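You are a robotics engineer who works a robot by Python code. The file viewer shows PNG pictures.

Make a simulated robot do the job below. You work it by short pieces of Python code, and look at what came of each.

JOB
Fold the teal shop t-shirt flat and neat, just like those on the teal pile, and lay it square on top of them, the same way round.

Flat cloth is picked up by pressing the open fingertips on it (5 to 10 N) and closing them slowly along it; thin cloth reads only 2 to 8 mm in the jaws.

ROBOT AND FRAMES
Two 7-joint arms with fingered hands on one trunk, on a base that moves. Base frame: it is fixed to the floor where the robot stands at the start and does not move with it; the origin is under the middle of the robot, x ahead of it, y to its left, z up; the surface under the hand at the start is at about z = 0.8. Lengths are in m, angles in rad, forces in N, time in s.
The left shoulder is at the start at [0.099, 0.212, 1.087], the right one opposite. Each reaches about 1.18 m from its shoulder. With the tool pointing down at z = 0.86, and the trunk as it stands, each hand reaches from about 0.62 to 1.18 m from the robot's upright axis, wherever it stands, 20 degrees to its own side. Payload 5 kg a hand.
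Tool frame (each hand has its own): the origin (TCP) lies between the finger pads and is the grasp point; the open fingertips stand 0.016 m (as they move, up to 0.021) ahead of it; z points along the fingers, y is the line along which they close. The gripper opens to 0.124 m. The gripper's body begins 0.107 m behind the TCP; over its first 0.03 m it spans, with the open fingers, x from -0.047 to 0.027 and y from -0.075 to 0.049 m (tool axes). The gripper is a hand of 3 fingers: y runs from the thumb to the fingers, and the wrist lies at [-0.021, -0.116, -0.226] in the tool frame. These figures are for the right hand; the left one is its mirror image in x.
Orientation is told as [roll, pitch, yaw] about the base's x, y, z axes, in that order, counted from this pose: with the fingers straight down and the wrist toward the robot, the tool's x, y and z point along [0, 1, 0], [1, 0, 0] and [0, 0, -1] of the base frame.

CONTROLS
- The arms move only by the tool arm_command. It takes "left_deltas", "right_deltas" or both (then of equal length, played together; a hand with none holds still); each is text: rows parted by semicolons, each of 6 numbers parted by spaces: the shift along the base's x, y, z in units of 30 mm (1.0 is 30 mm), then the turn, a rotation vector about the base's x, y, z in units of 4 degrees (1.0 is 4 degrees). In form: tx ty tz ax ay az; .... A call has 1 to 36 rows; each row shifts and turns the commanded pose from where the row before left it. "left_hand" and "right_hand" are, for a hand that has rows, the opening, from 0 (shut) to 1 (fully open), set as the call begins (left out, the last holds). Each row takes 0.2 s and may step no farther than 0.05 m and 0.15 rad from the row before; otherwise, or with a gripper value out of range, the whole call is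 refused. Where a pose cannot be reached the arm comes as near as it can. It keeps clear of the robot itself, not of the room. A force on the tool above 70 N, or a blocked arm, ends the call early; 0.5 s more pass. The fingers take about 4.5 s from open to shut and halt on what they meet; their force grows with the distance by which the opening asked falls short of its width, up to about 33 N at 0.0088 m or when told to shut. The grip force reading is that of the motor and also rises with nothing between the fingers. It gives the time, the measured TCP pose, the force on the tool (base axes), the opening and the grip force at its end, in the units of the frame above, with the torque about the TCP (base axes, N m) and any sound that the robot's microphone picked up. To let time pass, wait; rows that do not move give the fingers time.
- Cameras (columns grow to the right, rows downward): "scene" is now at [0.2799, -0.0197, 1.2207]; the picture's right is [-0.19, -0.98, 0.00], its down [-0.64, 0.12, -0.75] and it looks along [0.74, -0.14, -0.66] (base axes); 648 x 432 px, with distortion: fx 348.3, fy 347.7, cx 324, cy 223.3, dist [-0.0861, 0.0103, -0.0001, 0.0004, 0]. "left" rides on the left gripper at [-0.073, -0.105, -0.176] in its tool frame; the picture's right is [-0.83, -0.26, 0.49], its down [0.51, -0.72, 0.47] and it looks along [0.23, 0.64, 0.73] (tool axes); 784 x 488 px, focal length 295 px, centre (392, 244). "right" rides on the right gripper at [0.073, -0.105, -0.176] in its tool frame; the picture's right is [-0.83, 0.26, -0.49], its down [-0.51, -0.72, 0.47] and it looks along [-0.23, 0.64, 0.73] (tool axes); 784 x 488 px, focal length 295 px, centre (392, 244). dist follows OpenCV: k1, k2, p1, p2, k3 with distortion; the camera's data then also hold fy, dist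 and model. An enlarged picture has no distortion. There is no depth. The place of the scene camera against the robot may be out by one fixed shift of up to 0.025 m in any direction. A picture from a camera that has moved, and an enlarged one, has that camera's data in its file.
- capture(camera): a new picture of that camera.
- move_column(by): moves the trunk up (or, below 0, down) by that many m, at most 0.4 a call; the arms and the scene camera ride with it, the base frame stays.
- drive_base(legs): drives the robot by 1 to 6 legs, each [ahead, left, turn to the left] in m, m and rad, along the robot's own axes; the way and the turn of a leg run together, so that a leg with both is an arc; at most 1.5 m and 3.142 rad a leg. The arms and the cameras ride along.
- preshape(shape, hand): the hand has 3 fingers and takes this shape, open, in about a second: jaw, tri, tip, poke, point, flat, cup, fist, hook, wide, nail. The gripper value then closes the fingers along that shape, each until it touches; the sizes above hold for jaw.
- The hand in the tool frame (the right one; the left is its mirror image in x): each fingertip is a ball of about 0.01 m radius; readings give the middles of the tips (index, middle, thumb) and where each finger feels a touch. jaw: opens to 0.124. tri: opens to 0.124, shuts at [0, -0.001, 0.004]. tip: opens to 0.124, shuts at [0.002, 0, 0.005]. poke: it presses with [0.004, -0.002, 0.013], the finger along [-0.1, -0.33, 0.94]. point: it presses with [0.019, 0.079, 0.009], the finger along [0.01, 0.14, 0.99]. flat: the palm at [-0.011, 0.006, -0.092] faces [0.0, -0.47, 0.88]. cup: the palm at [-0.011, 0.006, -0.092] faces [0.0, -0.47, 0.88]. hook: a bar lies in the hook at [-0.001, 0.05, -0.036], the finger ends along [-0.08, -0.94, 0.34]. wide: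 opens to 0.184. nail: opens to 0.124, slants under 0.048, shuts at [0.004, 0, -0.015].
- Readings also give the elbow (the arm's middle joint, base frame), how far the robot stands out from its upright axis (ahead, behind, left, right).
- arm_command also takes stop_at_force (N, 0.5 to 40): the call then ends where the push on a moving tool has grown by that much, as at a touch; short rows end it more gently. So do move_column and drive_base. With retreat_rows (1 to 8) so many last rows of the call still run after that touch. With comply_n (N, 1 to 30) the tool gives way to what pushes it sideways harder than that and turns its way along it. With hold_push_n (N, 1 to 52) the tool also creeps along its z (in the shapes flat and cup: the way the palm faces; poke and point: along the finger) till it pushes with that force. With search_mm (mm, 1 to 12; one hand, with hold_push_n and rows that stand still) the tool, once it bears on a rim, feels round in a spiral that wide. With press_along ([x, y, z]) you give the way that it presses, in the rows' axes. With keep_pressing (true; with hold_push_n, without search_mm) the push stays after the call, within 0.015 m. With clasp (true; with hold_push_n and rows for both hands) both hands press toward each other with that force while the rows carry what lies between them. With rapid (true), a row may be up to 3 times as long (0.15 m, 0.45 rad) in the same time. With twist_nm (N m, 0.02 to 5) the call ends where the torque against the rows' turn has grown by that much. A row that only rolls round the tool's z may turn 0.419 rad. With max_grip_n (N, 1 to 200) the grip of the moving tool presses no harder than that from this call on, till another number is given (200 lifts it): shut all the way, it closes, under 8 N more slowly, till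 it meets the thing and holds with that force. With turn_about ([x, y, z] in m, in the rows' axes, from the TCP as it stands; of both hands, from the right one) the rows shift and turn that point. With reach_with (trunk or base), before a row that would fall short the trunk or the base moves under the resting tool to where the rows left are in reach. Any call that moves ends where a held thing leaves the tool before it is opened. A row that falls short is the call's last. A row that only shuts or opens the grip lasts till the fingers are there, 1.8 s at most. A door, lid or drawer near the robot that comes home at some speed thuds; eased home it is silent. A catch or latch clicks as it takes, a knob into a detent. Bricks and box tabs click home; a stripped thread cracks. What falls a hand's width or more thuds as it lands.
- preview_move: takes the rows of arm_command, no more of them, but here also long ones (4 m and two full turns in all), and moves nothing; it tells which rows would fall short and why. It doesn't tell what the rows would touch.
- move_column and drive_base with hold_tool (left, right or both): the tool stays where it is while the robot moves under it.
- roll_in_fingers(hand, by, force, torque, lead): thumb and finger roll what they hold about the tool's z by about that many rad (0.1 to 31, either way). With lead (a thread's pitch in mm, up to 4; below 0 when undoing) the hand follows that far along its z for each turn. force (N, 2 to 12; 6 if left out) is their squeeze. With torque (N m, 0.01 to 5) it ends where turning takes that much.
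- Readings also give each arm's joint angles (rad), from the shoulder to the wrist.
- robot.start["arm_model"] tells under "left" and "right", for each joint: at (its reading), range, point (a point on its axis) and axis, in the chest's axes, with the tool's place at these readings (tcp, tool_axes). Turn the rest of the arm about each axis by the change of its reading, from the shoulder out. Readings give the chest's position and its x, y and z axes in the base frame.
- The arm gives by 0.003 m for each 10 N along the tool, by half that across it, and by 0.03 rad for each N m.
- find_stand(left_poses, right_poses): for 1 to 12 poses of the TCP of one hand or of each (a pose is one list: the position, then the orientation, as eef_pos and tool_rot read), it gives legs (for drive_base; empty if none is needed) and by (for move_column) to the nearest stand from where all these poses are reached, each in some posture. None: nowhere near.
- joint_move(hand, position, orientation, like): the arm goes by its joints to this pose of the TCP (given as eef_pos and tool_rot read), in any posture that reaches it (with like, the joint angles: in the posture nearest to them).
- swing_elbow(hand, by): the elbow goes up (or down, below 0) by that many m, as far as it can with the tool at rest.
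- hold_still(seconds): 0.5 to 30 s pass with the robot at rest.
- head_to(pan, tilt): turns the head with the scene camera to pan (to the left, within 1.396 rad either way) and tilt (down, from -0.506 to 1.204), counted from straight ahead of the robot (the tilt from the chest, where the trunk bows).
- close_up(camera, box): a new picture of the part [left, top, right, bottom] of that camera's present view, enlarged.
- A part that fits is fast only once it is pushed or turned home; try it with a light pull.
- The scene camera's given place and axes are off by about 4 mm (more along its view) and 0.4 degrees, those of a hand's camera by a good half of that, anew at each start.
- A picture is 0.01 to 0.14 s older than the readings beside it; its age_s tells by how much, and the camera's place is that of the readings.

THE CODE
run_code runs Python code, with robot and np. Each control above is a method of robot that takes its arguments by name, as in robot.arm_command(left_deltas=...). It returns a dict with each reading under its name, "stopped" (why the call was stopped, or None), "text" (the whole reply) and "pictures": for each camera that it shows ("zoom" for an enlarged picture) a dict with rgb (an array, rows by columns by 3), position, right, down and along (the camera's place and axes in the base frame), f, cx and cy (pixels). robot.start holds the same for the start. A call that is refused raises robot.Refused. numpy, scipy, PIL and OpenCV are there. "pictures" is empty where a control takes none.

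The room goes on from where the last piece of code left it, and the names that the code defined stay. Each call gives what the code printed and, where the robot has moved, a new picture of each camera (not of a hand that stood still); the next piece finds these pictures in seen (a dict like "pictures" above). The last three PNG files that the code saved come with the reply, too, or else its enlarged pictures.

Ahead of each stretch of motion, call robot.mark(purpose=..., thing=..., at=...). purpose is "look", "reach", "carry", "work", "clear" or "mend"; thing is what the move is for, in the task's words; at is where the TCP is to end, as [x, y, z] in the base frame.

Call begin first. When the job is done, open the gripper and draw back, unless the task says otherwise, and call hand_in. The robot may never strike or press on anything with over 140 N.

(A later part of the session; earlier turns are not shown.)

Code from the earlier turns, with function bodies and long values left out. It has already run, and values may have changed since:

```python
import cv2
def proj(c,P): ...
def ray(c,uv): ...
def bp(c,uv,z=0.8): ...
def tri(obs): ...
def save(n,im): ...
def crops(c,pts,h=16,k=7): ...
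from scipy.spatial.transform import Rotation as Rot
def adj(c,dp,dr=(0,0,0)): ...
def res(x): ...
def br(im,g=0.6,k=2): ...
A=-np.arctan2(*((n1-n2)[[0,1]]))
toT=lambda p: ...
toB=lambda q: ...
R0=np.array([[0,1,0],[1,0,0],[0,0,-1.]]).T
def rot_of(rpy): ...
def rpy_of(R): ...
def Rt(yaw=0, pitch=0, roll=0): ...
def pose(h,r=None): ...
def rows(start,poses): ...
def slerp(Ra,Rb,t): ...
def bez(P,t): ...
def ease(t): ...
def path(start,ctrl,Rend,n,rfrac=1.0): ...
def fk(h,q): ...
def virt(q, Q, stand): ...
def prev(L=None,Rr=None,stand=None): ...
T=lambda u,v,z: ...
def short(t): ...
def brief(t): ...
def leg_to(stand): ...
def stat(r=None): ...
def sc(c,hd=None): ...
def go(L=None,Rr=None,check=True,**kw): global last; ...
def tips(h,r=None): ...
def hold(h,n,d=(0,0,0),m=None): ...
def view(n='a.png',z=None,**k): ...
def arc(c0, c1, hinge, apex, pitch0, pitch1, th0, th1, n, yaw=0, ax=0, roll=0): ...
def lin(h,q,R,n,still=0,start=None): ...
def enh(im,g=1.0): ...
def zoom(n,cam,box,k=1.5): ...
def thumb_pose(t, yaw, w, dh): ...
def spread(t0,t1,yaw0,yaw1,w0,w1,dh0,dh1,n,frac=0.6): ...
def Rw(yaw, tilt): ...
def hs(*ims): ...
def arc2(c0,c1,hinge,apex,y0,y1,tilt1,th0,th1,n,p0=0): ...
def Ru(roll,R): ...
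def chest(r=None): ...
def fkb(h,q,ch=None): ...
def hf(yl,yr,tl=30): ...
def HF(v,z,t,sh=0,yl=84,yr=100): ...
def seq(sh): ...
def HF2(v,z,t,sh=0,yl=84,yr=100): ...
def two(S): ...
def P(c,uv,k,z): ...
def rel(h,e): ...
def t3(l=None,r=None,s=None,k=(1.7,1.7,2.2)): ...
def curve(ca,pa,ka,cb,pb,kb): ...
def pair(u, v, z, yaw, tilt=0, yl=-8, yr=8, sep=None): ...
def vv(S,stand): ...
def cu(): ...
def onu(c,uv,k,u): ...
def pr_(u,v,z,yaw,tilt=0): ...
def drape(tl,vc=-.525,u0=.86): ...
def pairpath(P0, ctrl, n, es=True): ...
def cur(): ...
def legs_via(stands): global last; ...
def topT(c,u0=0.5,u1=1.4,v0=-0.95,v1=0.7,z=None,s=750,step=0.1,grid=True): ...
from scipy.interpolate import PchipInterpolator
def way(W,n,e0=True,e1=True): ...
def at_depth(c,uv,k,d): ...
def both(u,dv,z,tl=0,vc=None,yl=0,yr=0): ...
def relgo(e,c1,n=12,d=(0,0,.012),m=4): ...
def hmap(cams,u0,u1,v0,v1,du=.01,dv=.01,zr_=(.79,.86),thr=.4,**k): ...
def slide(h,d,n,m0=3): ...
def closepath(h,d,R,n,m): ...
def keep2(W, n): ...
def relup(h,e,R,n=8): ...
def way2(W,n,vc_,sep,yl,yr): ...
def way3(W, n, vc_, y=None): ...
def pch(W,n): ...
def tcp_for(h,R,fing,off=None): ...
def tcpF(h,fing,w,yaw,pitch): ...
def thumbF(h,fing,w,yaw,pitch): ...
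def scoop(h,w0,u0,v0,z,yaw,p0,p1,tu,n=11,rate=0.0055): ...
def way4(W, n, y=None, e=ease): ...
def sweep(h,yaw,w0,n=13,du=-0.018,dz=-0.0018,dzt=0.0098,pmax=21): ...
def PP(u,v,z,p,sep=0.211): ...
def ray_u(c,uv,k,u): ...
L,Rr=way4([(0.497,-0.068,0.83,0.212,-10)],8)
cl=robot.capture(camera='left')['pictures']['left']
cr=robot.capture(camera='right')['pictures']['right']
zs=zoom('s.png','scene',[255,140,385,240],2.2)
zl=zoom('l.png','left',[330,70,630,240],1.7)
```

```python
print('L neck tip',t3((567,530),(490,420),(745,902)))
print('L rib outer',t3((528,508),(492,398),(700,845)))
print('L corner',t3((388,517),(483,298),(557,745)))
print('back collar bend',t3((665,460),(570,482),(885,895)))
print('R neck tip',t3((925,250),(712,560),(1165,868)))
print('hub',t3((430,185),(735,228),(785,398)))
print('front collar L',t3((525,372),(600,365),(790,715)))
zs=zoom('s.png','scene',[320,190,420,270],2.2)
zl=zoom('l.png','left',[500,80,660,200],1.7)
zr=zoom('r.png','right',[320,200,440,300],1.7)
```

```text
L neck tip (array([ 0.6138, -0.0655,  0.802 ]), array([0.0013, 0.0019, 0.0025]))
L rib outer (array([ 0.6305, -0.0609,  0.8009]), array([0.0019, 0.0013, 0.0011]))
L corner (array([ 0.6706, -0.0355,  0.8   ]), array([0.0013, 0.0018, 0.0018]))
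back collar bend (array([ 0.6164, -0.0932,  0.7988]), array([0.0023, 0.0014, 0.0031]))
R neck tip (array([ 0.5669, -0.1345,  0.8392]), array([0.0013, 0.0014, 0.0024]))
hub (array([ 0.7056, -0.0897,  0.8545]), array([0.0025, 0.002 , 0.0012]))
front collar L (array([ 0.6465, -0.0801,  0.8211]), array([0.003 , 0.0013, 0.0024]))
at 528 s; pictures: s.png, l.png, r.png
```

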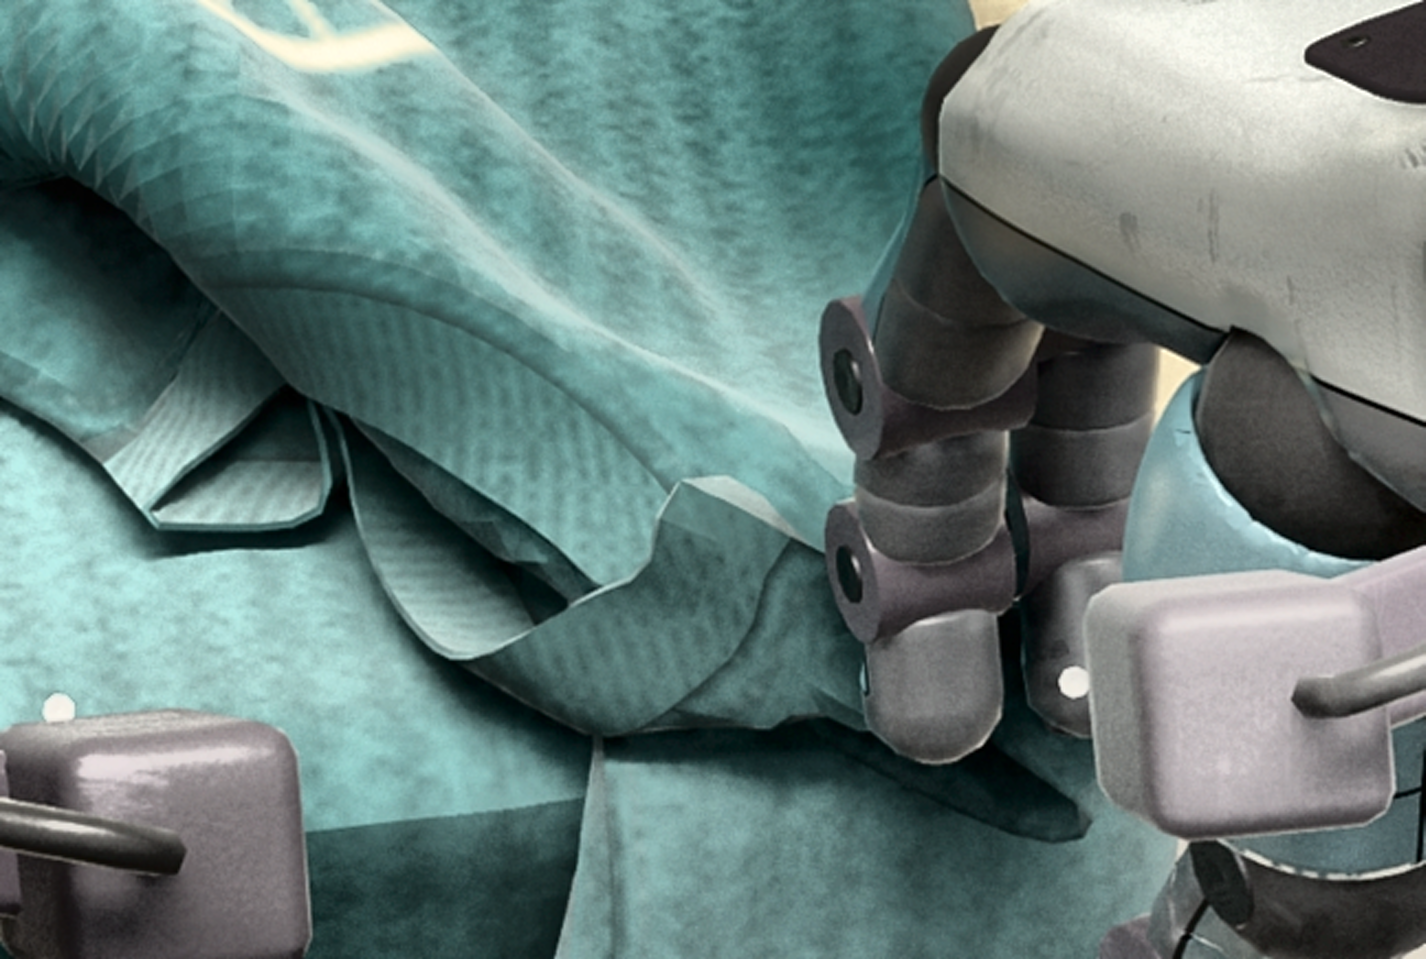

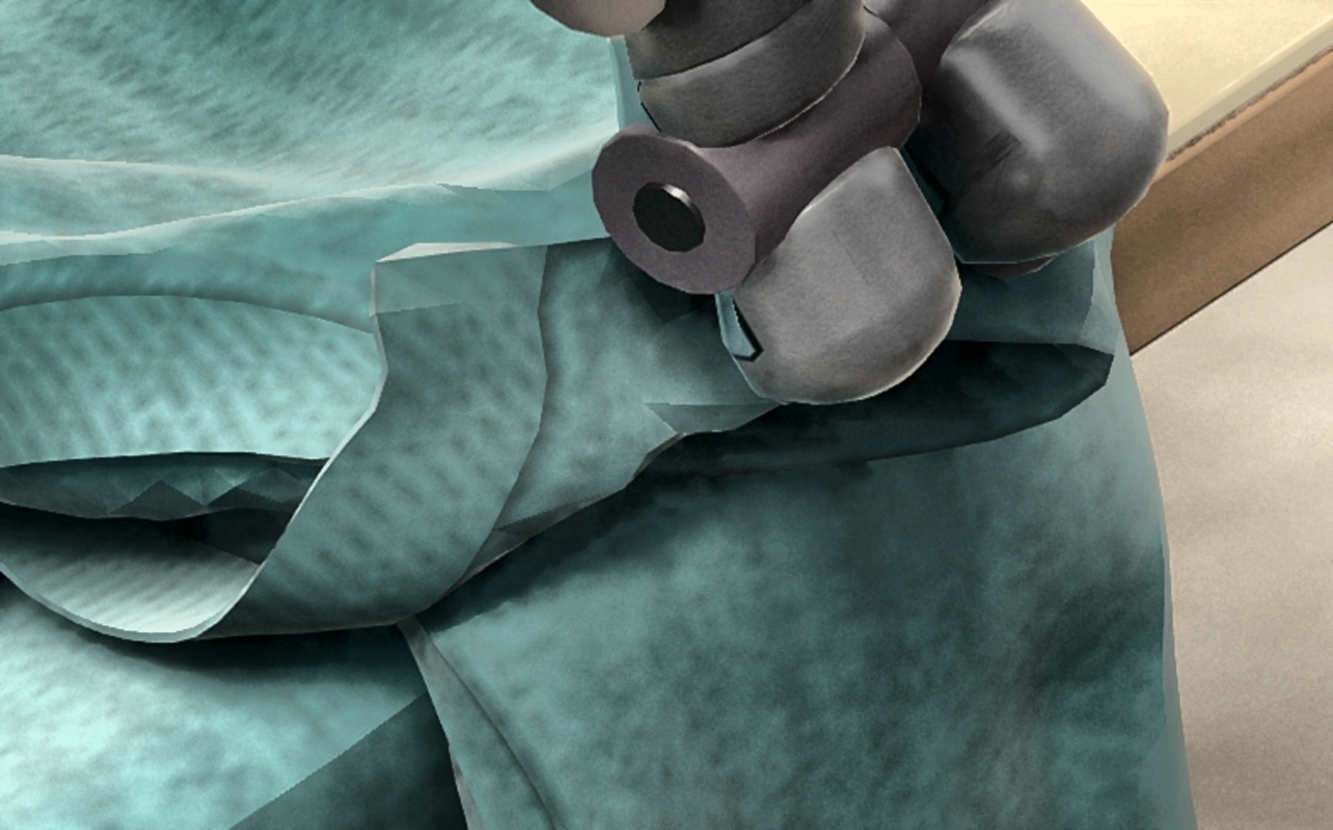

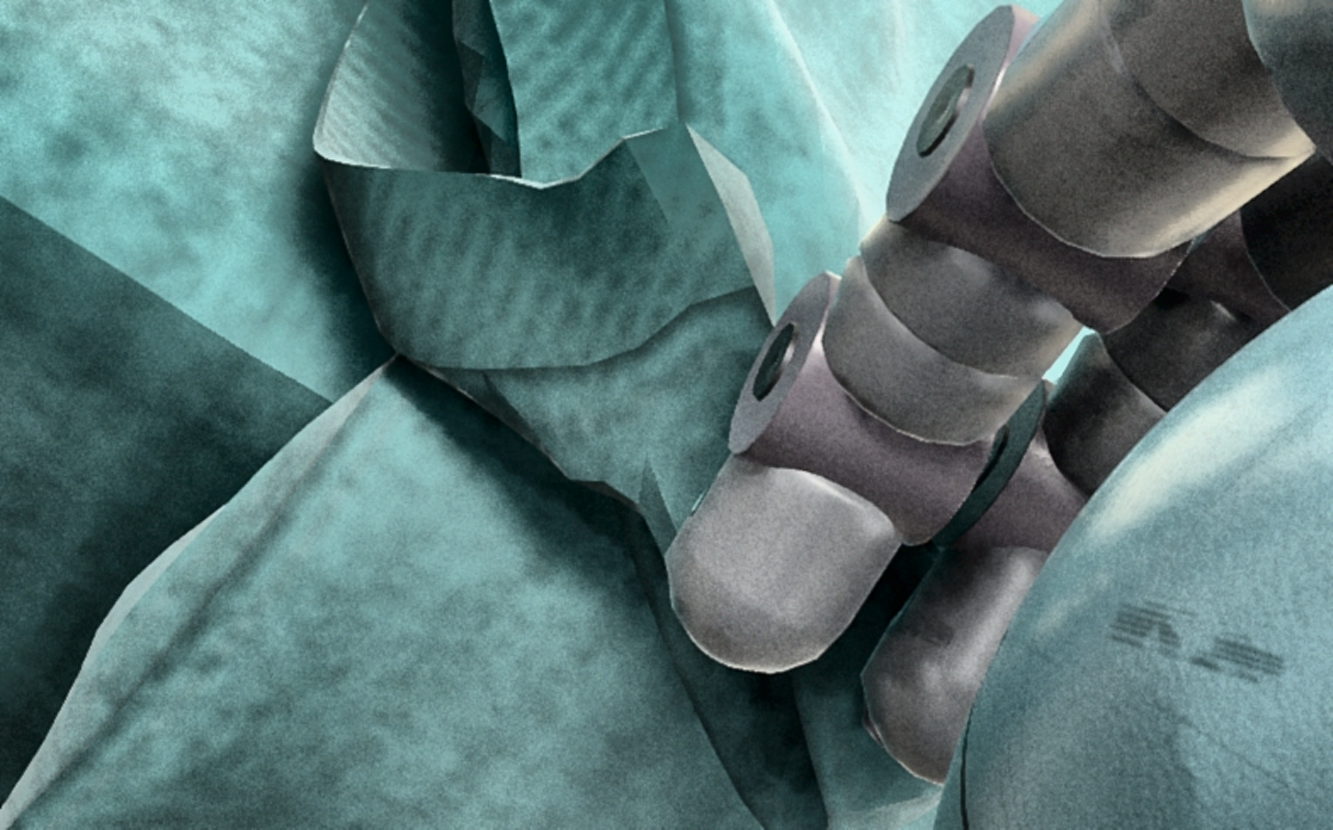

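```python
print('R corner',t3((1110,362),None,(1088,825)))
print('R tip',t3((375,262),(622,140),(680,482)))
print('R rib seam top',t3((547,247),(757,288),(793,542)))
print('crease',t3((650,405),(648,460),(815,688)))
print('rib bottom',t3((415,615),(400,352),(600,735)))
print('notch',t3((683,435),(640,505),(820,718)))
print(tips('right'),tips('left'))
view('a.png',u0=0.45,u1=0.9,v0=-0.3,v1=0.2,s=2000)
```

```text
R corner (array([ 0.5331, -0.1889,  0.7954]), array([0.0011, 0.0011]))
R tip (array([ 0.5579, -0.1303,  0.8441]), array([0.0027, 0.0027, 0.001 ]))
R rib seam top (array([ 0.5618, -0.1503,  0.8309]), array([0.0014, 0.0013, 0.0024]))
crease (array([ 0.5532, -0.1526,  0.8101]), array([0.0013, 0.0008, 0.0021]))
rib bottom (array([ 0.5626, -0.1247,  0.7953]), array([0.001 , 0.0004, 0.0013]))
notch (array([ 0.5525, -0.1547,  0.8044]), array([0.001 , 0.0011, 0.0021]))
[[ 0.525  -0.1632  0.8295]
 [ 0.5272 -0.1866  0.83  ]
 [ 0.4696 -0.1757  0.8213]] [[0.5237 0.0261 0.8307]
 [0.527  0.051  0.8298]
 [0.4698 0.0407 0.8202]]
at 528 s; pictures: a.png
```

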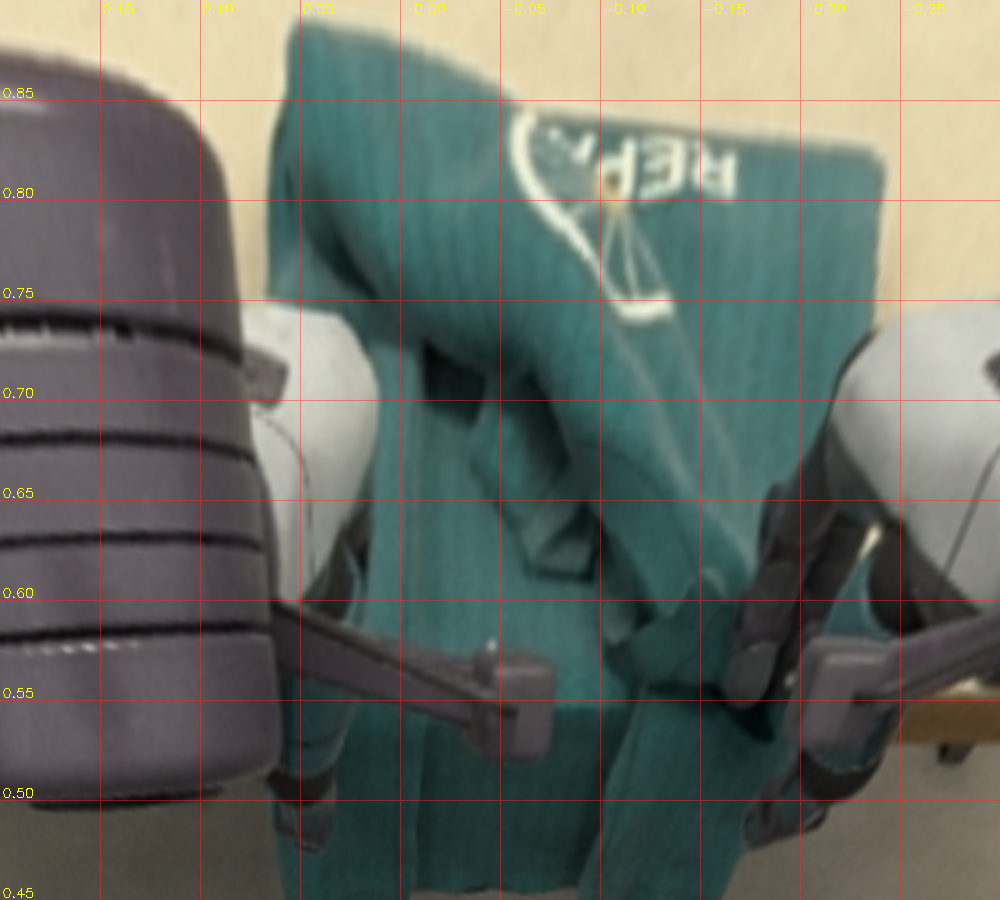

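```python
zl=robot.close_up(camera='left',box=[370,100,570,230])['pictures']['zoom']
zr=robot.close_up(camera='right',box=[280,100,460,250])['pictures']['zoom']
zs=sc(robot.close_up(camera='scene',box=[270,150,380,235])['pictures']['zoom'])
ims=[enh(topT(c,u0=0.56,u1=0.78,v0=-0.15,v1=0.03,z=0.80,s=3000,step=0.02)) for c in (zl,zs,zr)]
save('a.png',np.hstack(ims))
for c in (zl,zs,zr):print(toT(c['position']))
```

```text
[ 0.358  -0.0237  0.9846]
[0.1273 0.0096 1.2044]
[ 0.3583 -0.114   0.9847]
at 528 s; pictures: a.png
```

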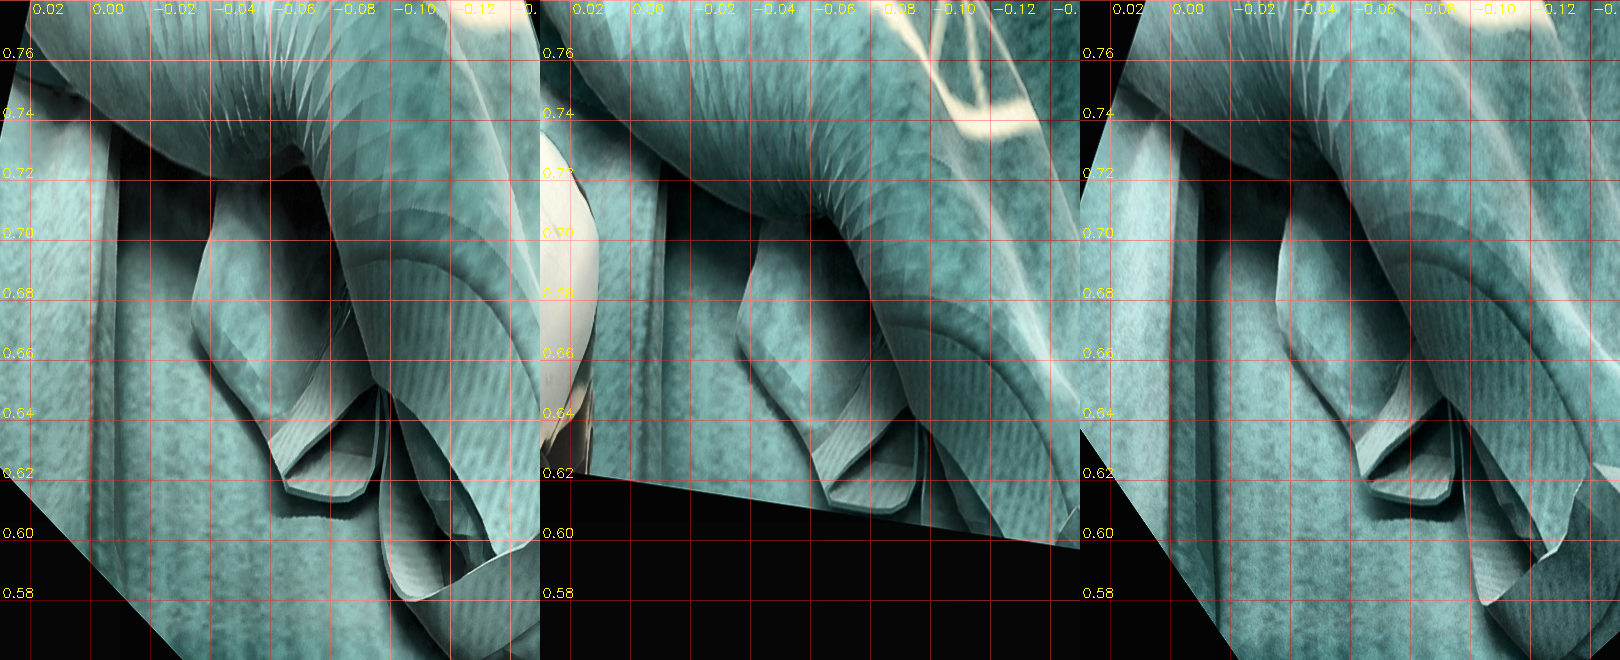

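```python
def fpath(h,W,n,w):
    # W rows: fingers u,v,z,yaw,pitch ; starts from present pose
    p,R=pose(h);e=np.degrees(Rot.from_matrix(R@R0.T).as_euler('ZYX')-[A,0,0]);sx=1 if h=='right' else -1
    f0=toT(p+R@np.array([-0.004*sx,0.0103+w/2,0.005]))
    W=np.array([[*f0,e[0],e[1]]]+[list(x) for x in W],float)
    s=np.r_[0,np.cumsum(np.linalg.norm(np.diff(W,axis=0)*[1,1,1,.001,.001],axis=1)+1e-6)];f=PchipInterpolator(s,W)
    return [tcpF(h,f(s[-1]*ease(i/n))[:3],w,*f(s[-1]*ease(i/n))[3:]) for i in range(1,n+1)]
L=fpath('left',[(0.57,0.02,0.865,-22,-6),(0.635,-0.028,0.85,-52,0),(0.654,-0.053,0.831,-58,0),(0.668,-0.075,0.826,-58,0)],16,0.034)
Rr=fpath('right',[(0.530,-0.173,0.855,5,-13),(0.556,-0.17,0.870,5,-18),(0.581,-0.168,0.853,5,-22),(0.583,-0.168,0.828,5,-22)],16,0.046)
print(brief(prev(L,Rr)) if 'brief' in globals() else prev(L,Rr))
print(toT(L[-1][0]),toT(Rr[-1][0]))
Lx=L+[tcpF('left',(0.671,-0.08,0.812),0.0,-58,0)];Rx=Rr+[tcpF('right',(0.58,-0.168,0.816),0.0,5,3)]
print(prev(Lx,Rx)[:600])
```

```text
OK
[ 0.6501 -0.054   0.831 ] [ 0.55   -0.1669  0.8202]
every row is in reach
left fingertips at the last pose, as now bent (base frame): [[0.593, -0.325, 0.812], [0.618, -0.321, 0.812], [0.59, -0.268, 0.813]]
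right fingertips at the last pose, as now bent (base frame): [[0.507, -0.35, 0.815], [0.501, -0.372, 0.815], [0.45, -0.343, 0.819]]
at 528 s; pictures: scene
```

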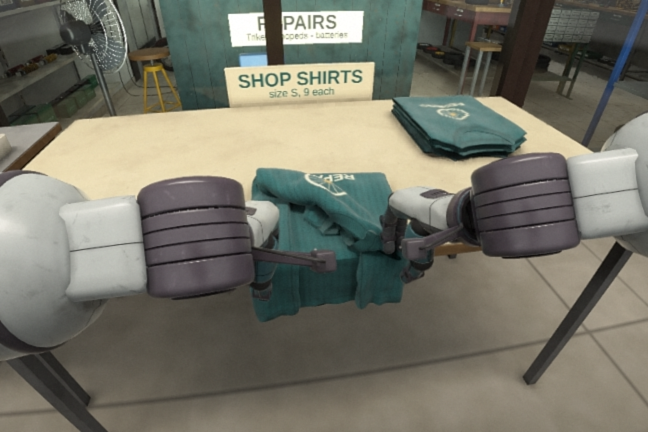

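```python
robot.mark(purpose='mend',thing='teal t-shirt: both shoulders, after the left one slipped',at=list(map(float,L[-1][0])))
go(L,Rr,left_hand=0.034/0.124,right_hand=0.046/0.124)
print(tips('left'),tips('right'))
zs=zoom('s.png','scene',[255,140,425,270],2.2)
zl=zoom('l.png','left',[280,140,520,320],1.7)
zr=zoom('r.png','right',[260,140,500,320],1.7)
```

```text
t 531.5 stopped None
left [ 0.6499 -0.0536  0.8312] ypr [-58.    0.2  -0.2] F [-0.5  0.9  0.2] w 0.0346 g 0.0 q [2.107, 0.367, -1.494, 1.559, 1.457, -0.969, 0.044] elb [0.36 0.42 1.04]
right [ 0.5495 -0.1671  0.8202] ypr [  5.1 -21.8  -0.1] F [-0.2 -0.2 -0.2] w 0.0454 g 0.0 q [-0.593, 1.941, 0.904, 2.421, 0.286, -1.147, 1.698] elb [ 0.23 -0.6   1.13]
base [-0.1484 -0.0003] 8.0 chest [-0.0648  0.0085  1.0965]
[[ 0.6568 -0.0801  0.8258]
 [ 0.678  -0.0676  0.8255]
 [ 0.6352 -0.0296  0.8273]] [[ 0.5811 -0.156   0.828 ]
 [ 0.5826 -0.1799  0.8279]
 [ 0.5193 -0.1699  0.8038]]
at 532 s; pictures: scene, right, left, s.png, l.png, r.png
```

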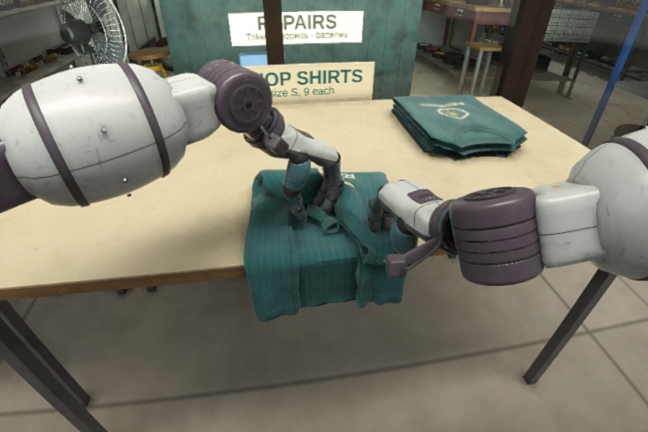

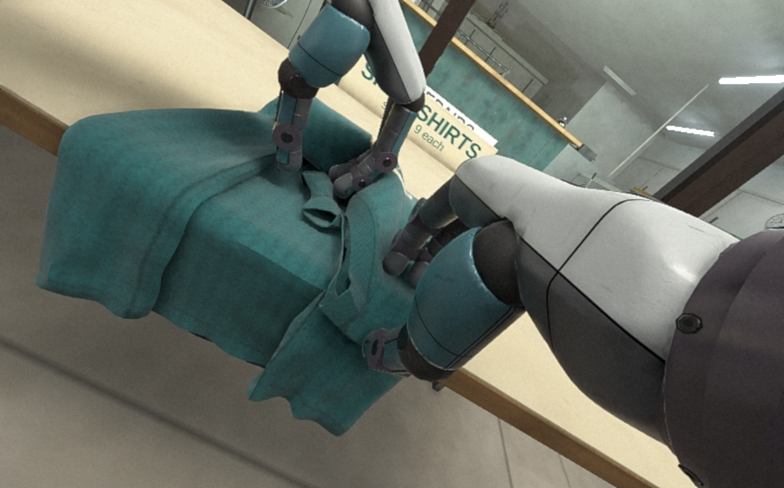

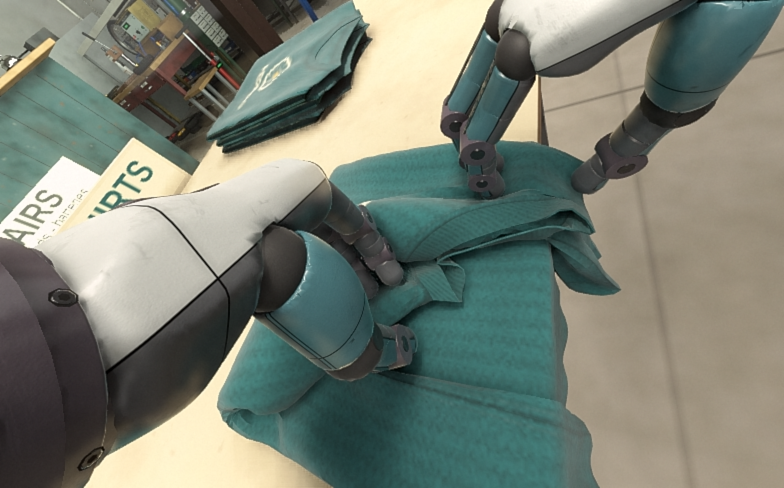

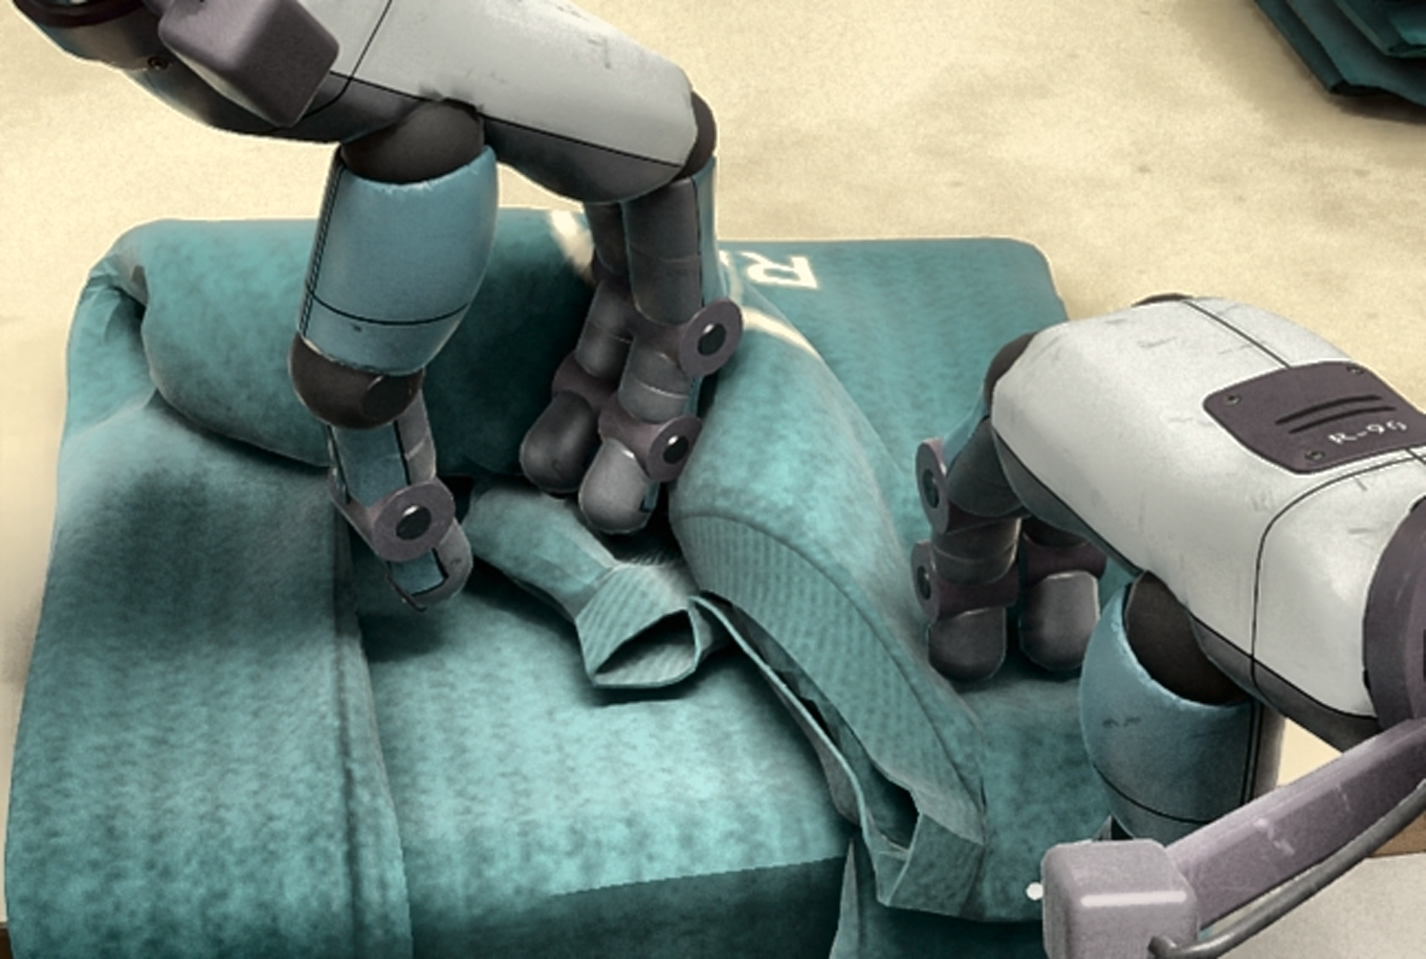

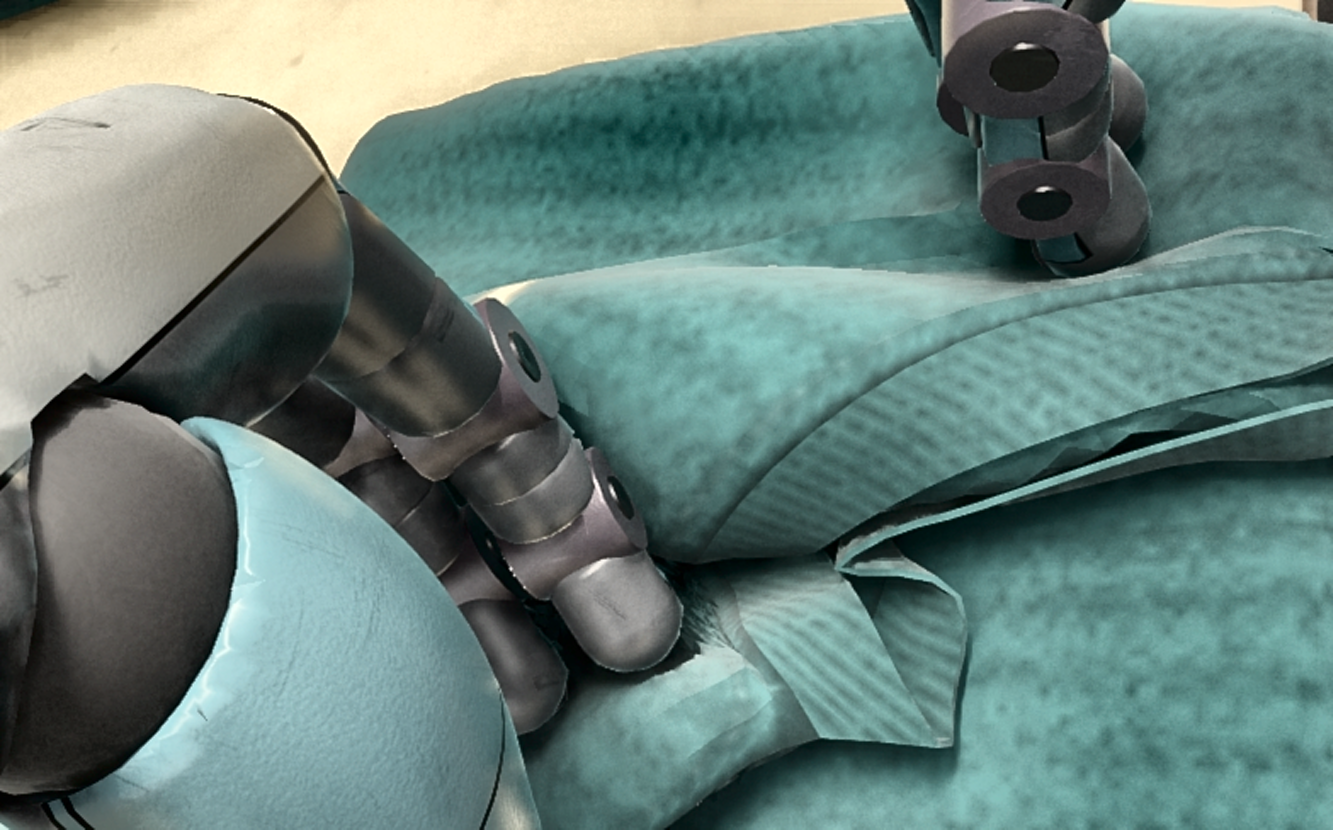

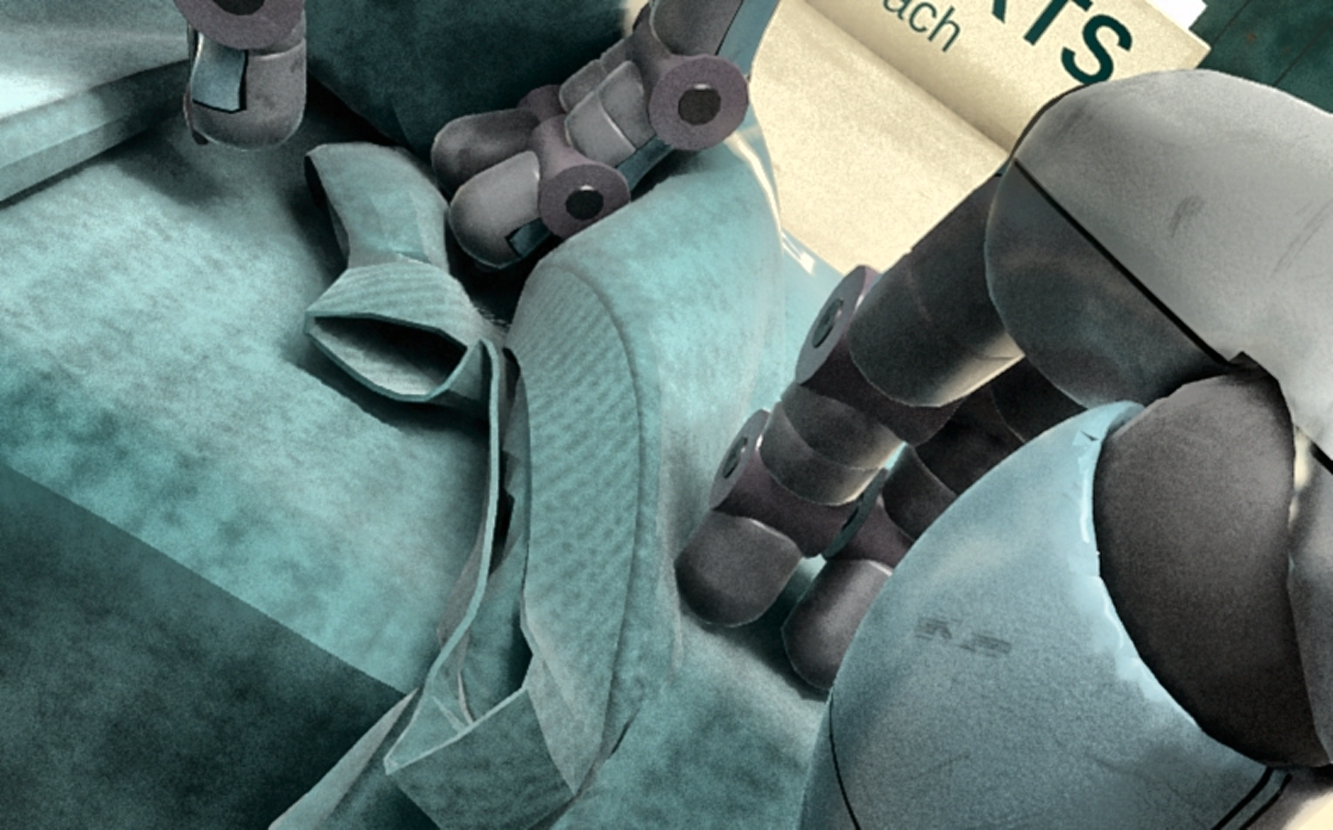

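```python
zl=zoom('l.png','left',[490,120,660,310],1.7)
zr=zoom('r.png','right',[290,240,460,410],1.7)
zs=zoom('s.png','scene',[340,210,430,290],2.2)
```

```text
at 532 s; pictures: l.png, r.png, s.png
```

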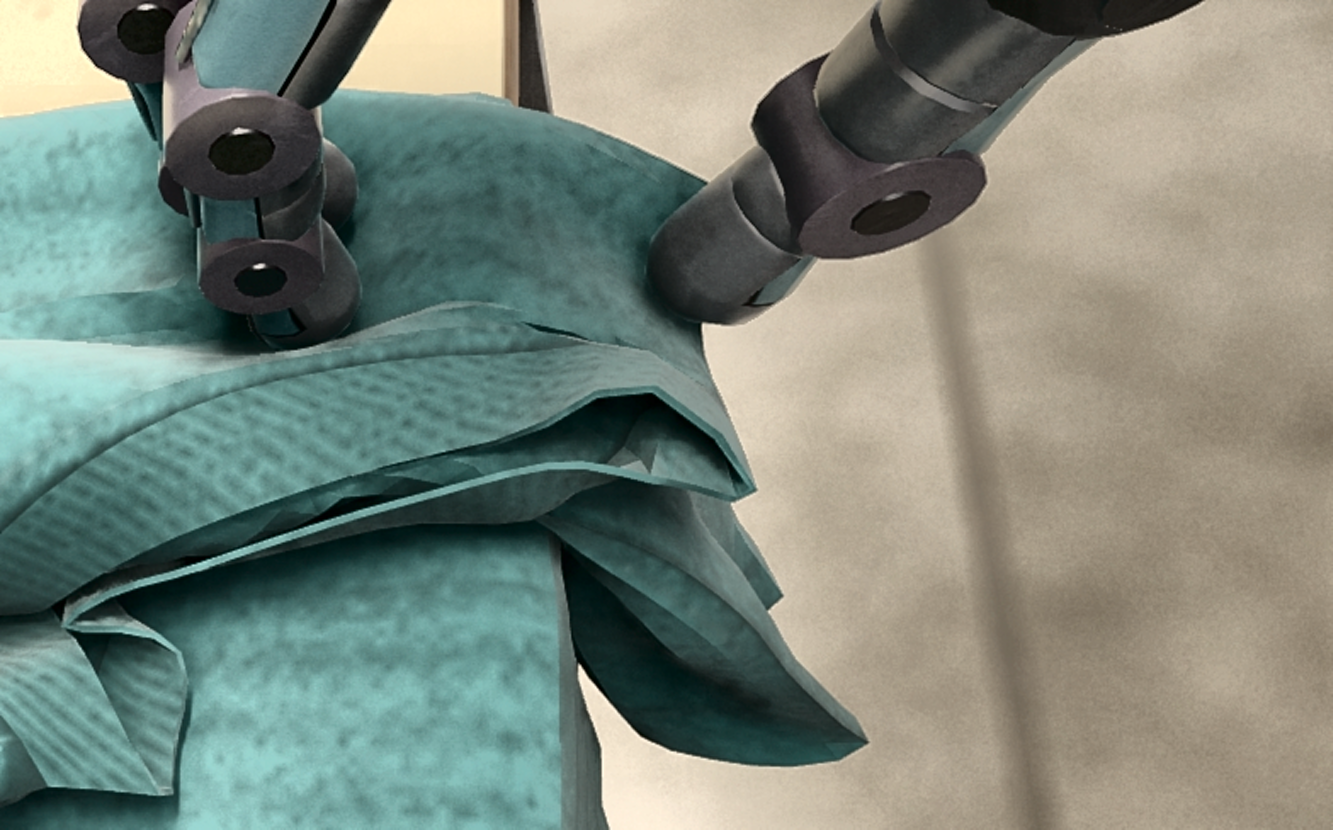

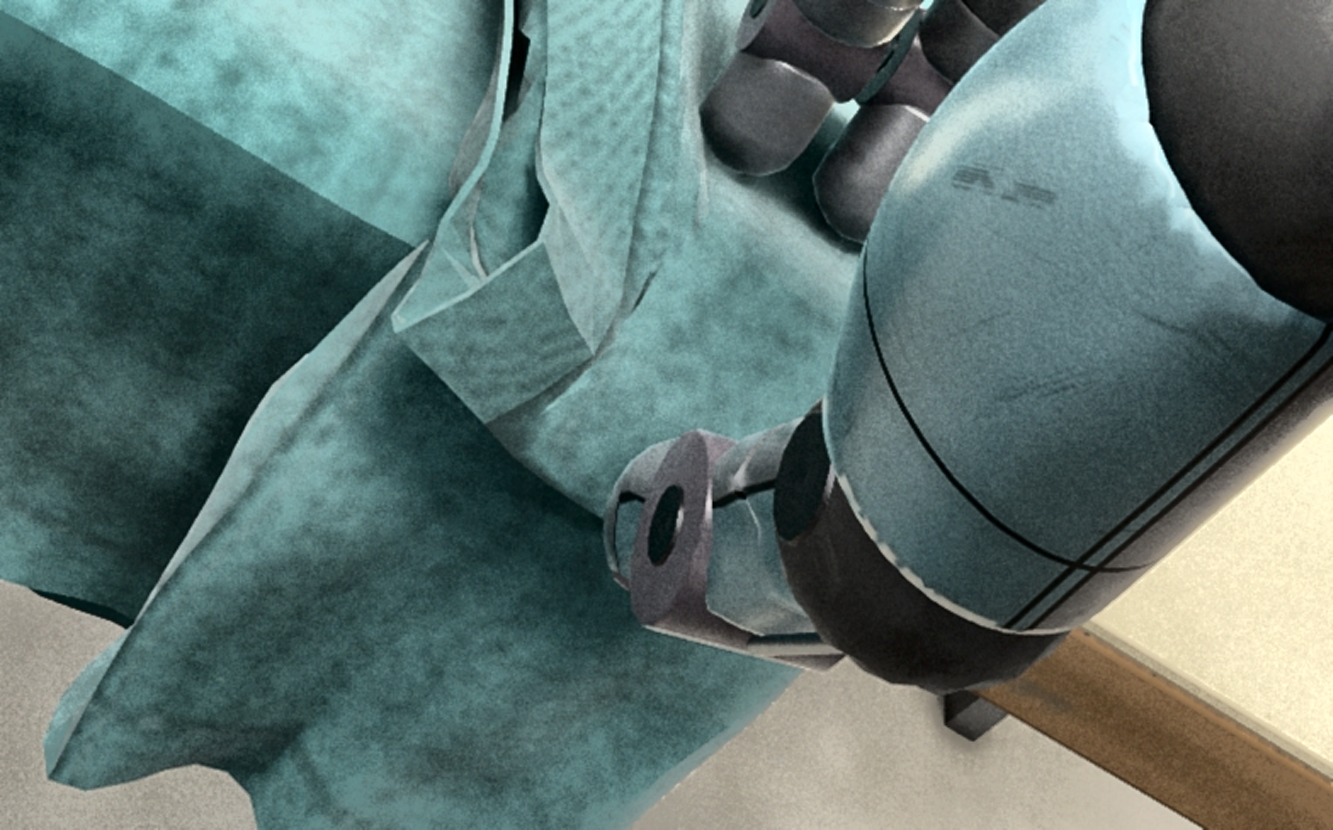

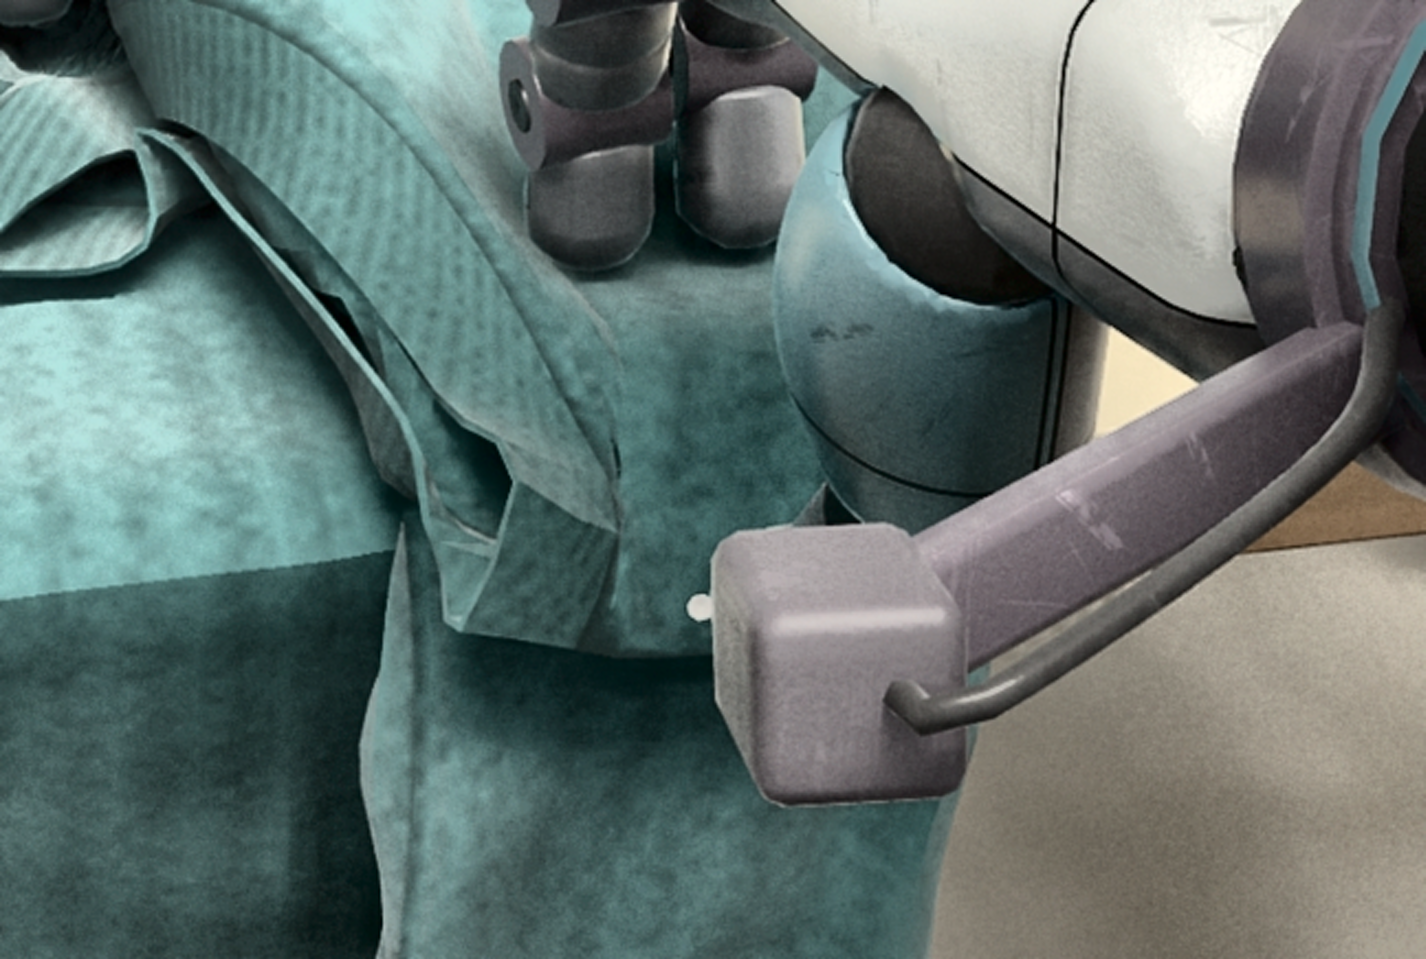

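```python
print('R tip',t3((755,488),(395,325),(458,628)))
print('rib kink',t3((655,392),(543,240),(515,480)))
print('rib/seam',t3((708,365),(490,425),(585,650)))
print('hem flap corner',t3((865,742),(52,778),None))
print('thumb',t3((700,270),(655,520),None))
print(toT(zl['position']),toT(zr['position']))
for z in (0.78,0.79,0.80):print(z,P(zr,(600,512),1.7,z),P(zs,(700,657),2.2,z),P(zl,(703,330),1.7,z))
```

```text
R tip (array([ 0.5241, -0.1207,  0.8043]), array([0.0003, 0.0022, 0.002 ]))
rib kink (array([ 0.5362, -0.1307,  0.8192]), array([0.0011, 0.0029, 0.0018]))
rib/seam (array([ 0.5269, -0.1422,  0.7971]), array([0.0056, 0.001 , 0.0048]))
hem flap corner (array([ 0.5058, -0.1177,  0.711 ]), array([0.0016, 0.0016]))
thumb (array([ 0.5286, -0.169 ,  0.7962]), array([0.0002, 0.0002]))
[ 0.5336 -0.0033  1.0078] [ 0.3814 -0.109   0.9443]
0.78 [ 0.5401 -0.1661  0.78  ] [ 0.535 -0.16   0.78 ] [ 0.5284 -0.1683  0.78  ]
0.79 [ 0.5305 -0.1627  0.79  ] [ 0.5254 -0.156   0.79  ] [ 0.5287 -0.161   0.79  ]
0.8 [ 0.5208 -0.1592  0.8   ] [ 0.5157 -0.152   0.8   ] [ 0.5289 -0.1538  0.8   ]
at 532 s; pictures: none, as the robot has not moved
```

```python
wR=0.060
Rr=[tcpF('right',(0.581,-0.168,z),w,5,p) for z,w,p in[(0.827,0.051,-22),(0.826,0.056,-23),(0.823,wR,-25),(0.820,wR,-27),(0.817,wR,-29),(0.817,wR,-29),(0.817,wR,-29),(0.817,wR,-29)]]
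L=[tcpF('left',(0.668+0.002*min(1,i/3),-0.075-0.003*min(1,i/3),z),0.034,-58,0) for i,z in enumerate([0.8235,0.821,0.818,0.8155,0.813,0.811,0.8095,0.808],1)]
go(L,Rr,right_hand=wR/0.124,stop_at_force=2.2)
print(tips('left'),tips('right'))
zl=zoom('l.png','left',[290,110,660,340],1.7)
zr=zoom('r.png','right',[240,120,480,400],1.7)
zs=zoom('s.png','scene',[270,170,430,290],2.2)
```

```text
t 533.7 stopped stopped in row 7 (right hand): the force on the tool changed by as much as was asked; the commanded pose now lies on the row's line, as far along as the tool got
left [ 0.6516 -0.0574  0.8179] ypr [-58.    0.   -0.1] F [-0.4  0.7  1.2] w 0.0343 g 0.2 q [2.094, 0.36, -1.51, 1.548, 1.445, -0.946, 0.044] elb [0.36 0.42 1.04]
right [ 0.5426 -0.1664  0.8042] ypr [  5.1 -29.1  -0.2] F [ 0.2 -0.2  1.1] w 0.0605 g 0.0 q [-0.693, 1.939, 0.874, 2.449, 0.014, -1.211, 1.815] elb [ 0.24 -0.6   1.11]
base [-0.1484 -0.0003] 8.0 chest [-0.0651  0.0087  1.0969]
  > stopped in row 7 (right hand): the force on the tool changed by as much as was asked; the commanded pose now lies on the row's line, as far along as the tool got
[[ 0.6578 -0.0848  0.8127]
 [ 0.6789 -0.0709  0.8127]
 [ 0.637  -0.0335  0.8139]] [[ 0.5788 -0.1549  0.8193]
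 [ 0.5808 -0.1797  0.82  ]
 [ 0.5079 -0.1702  0.7822]]
at 534 s; pictures: scene, right, left, l.png, r.png, s.png
```

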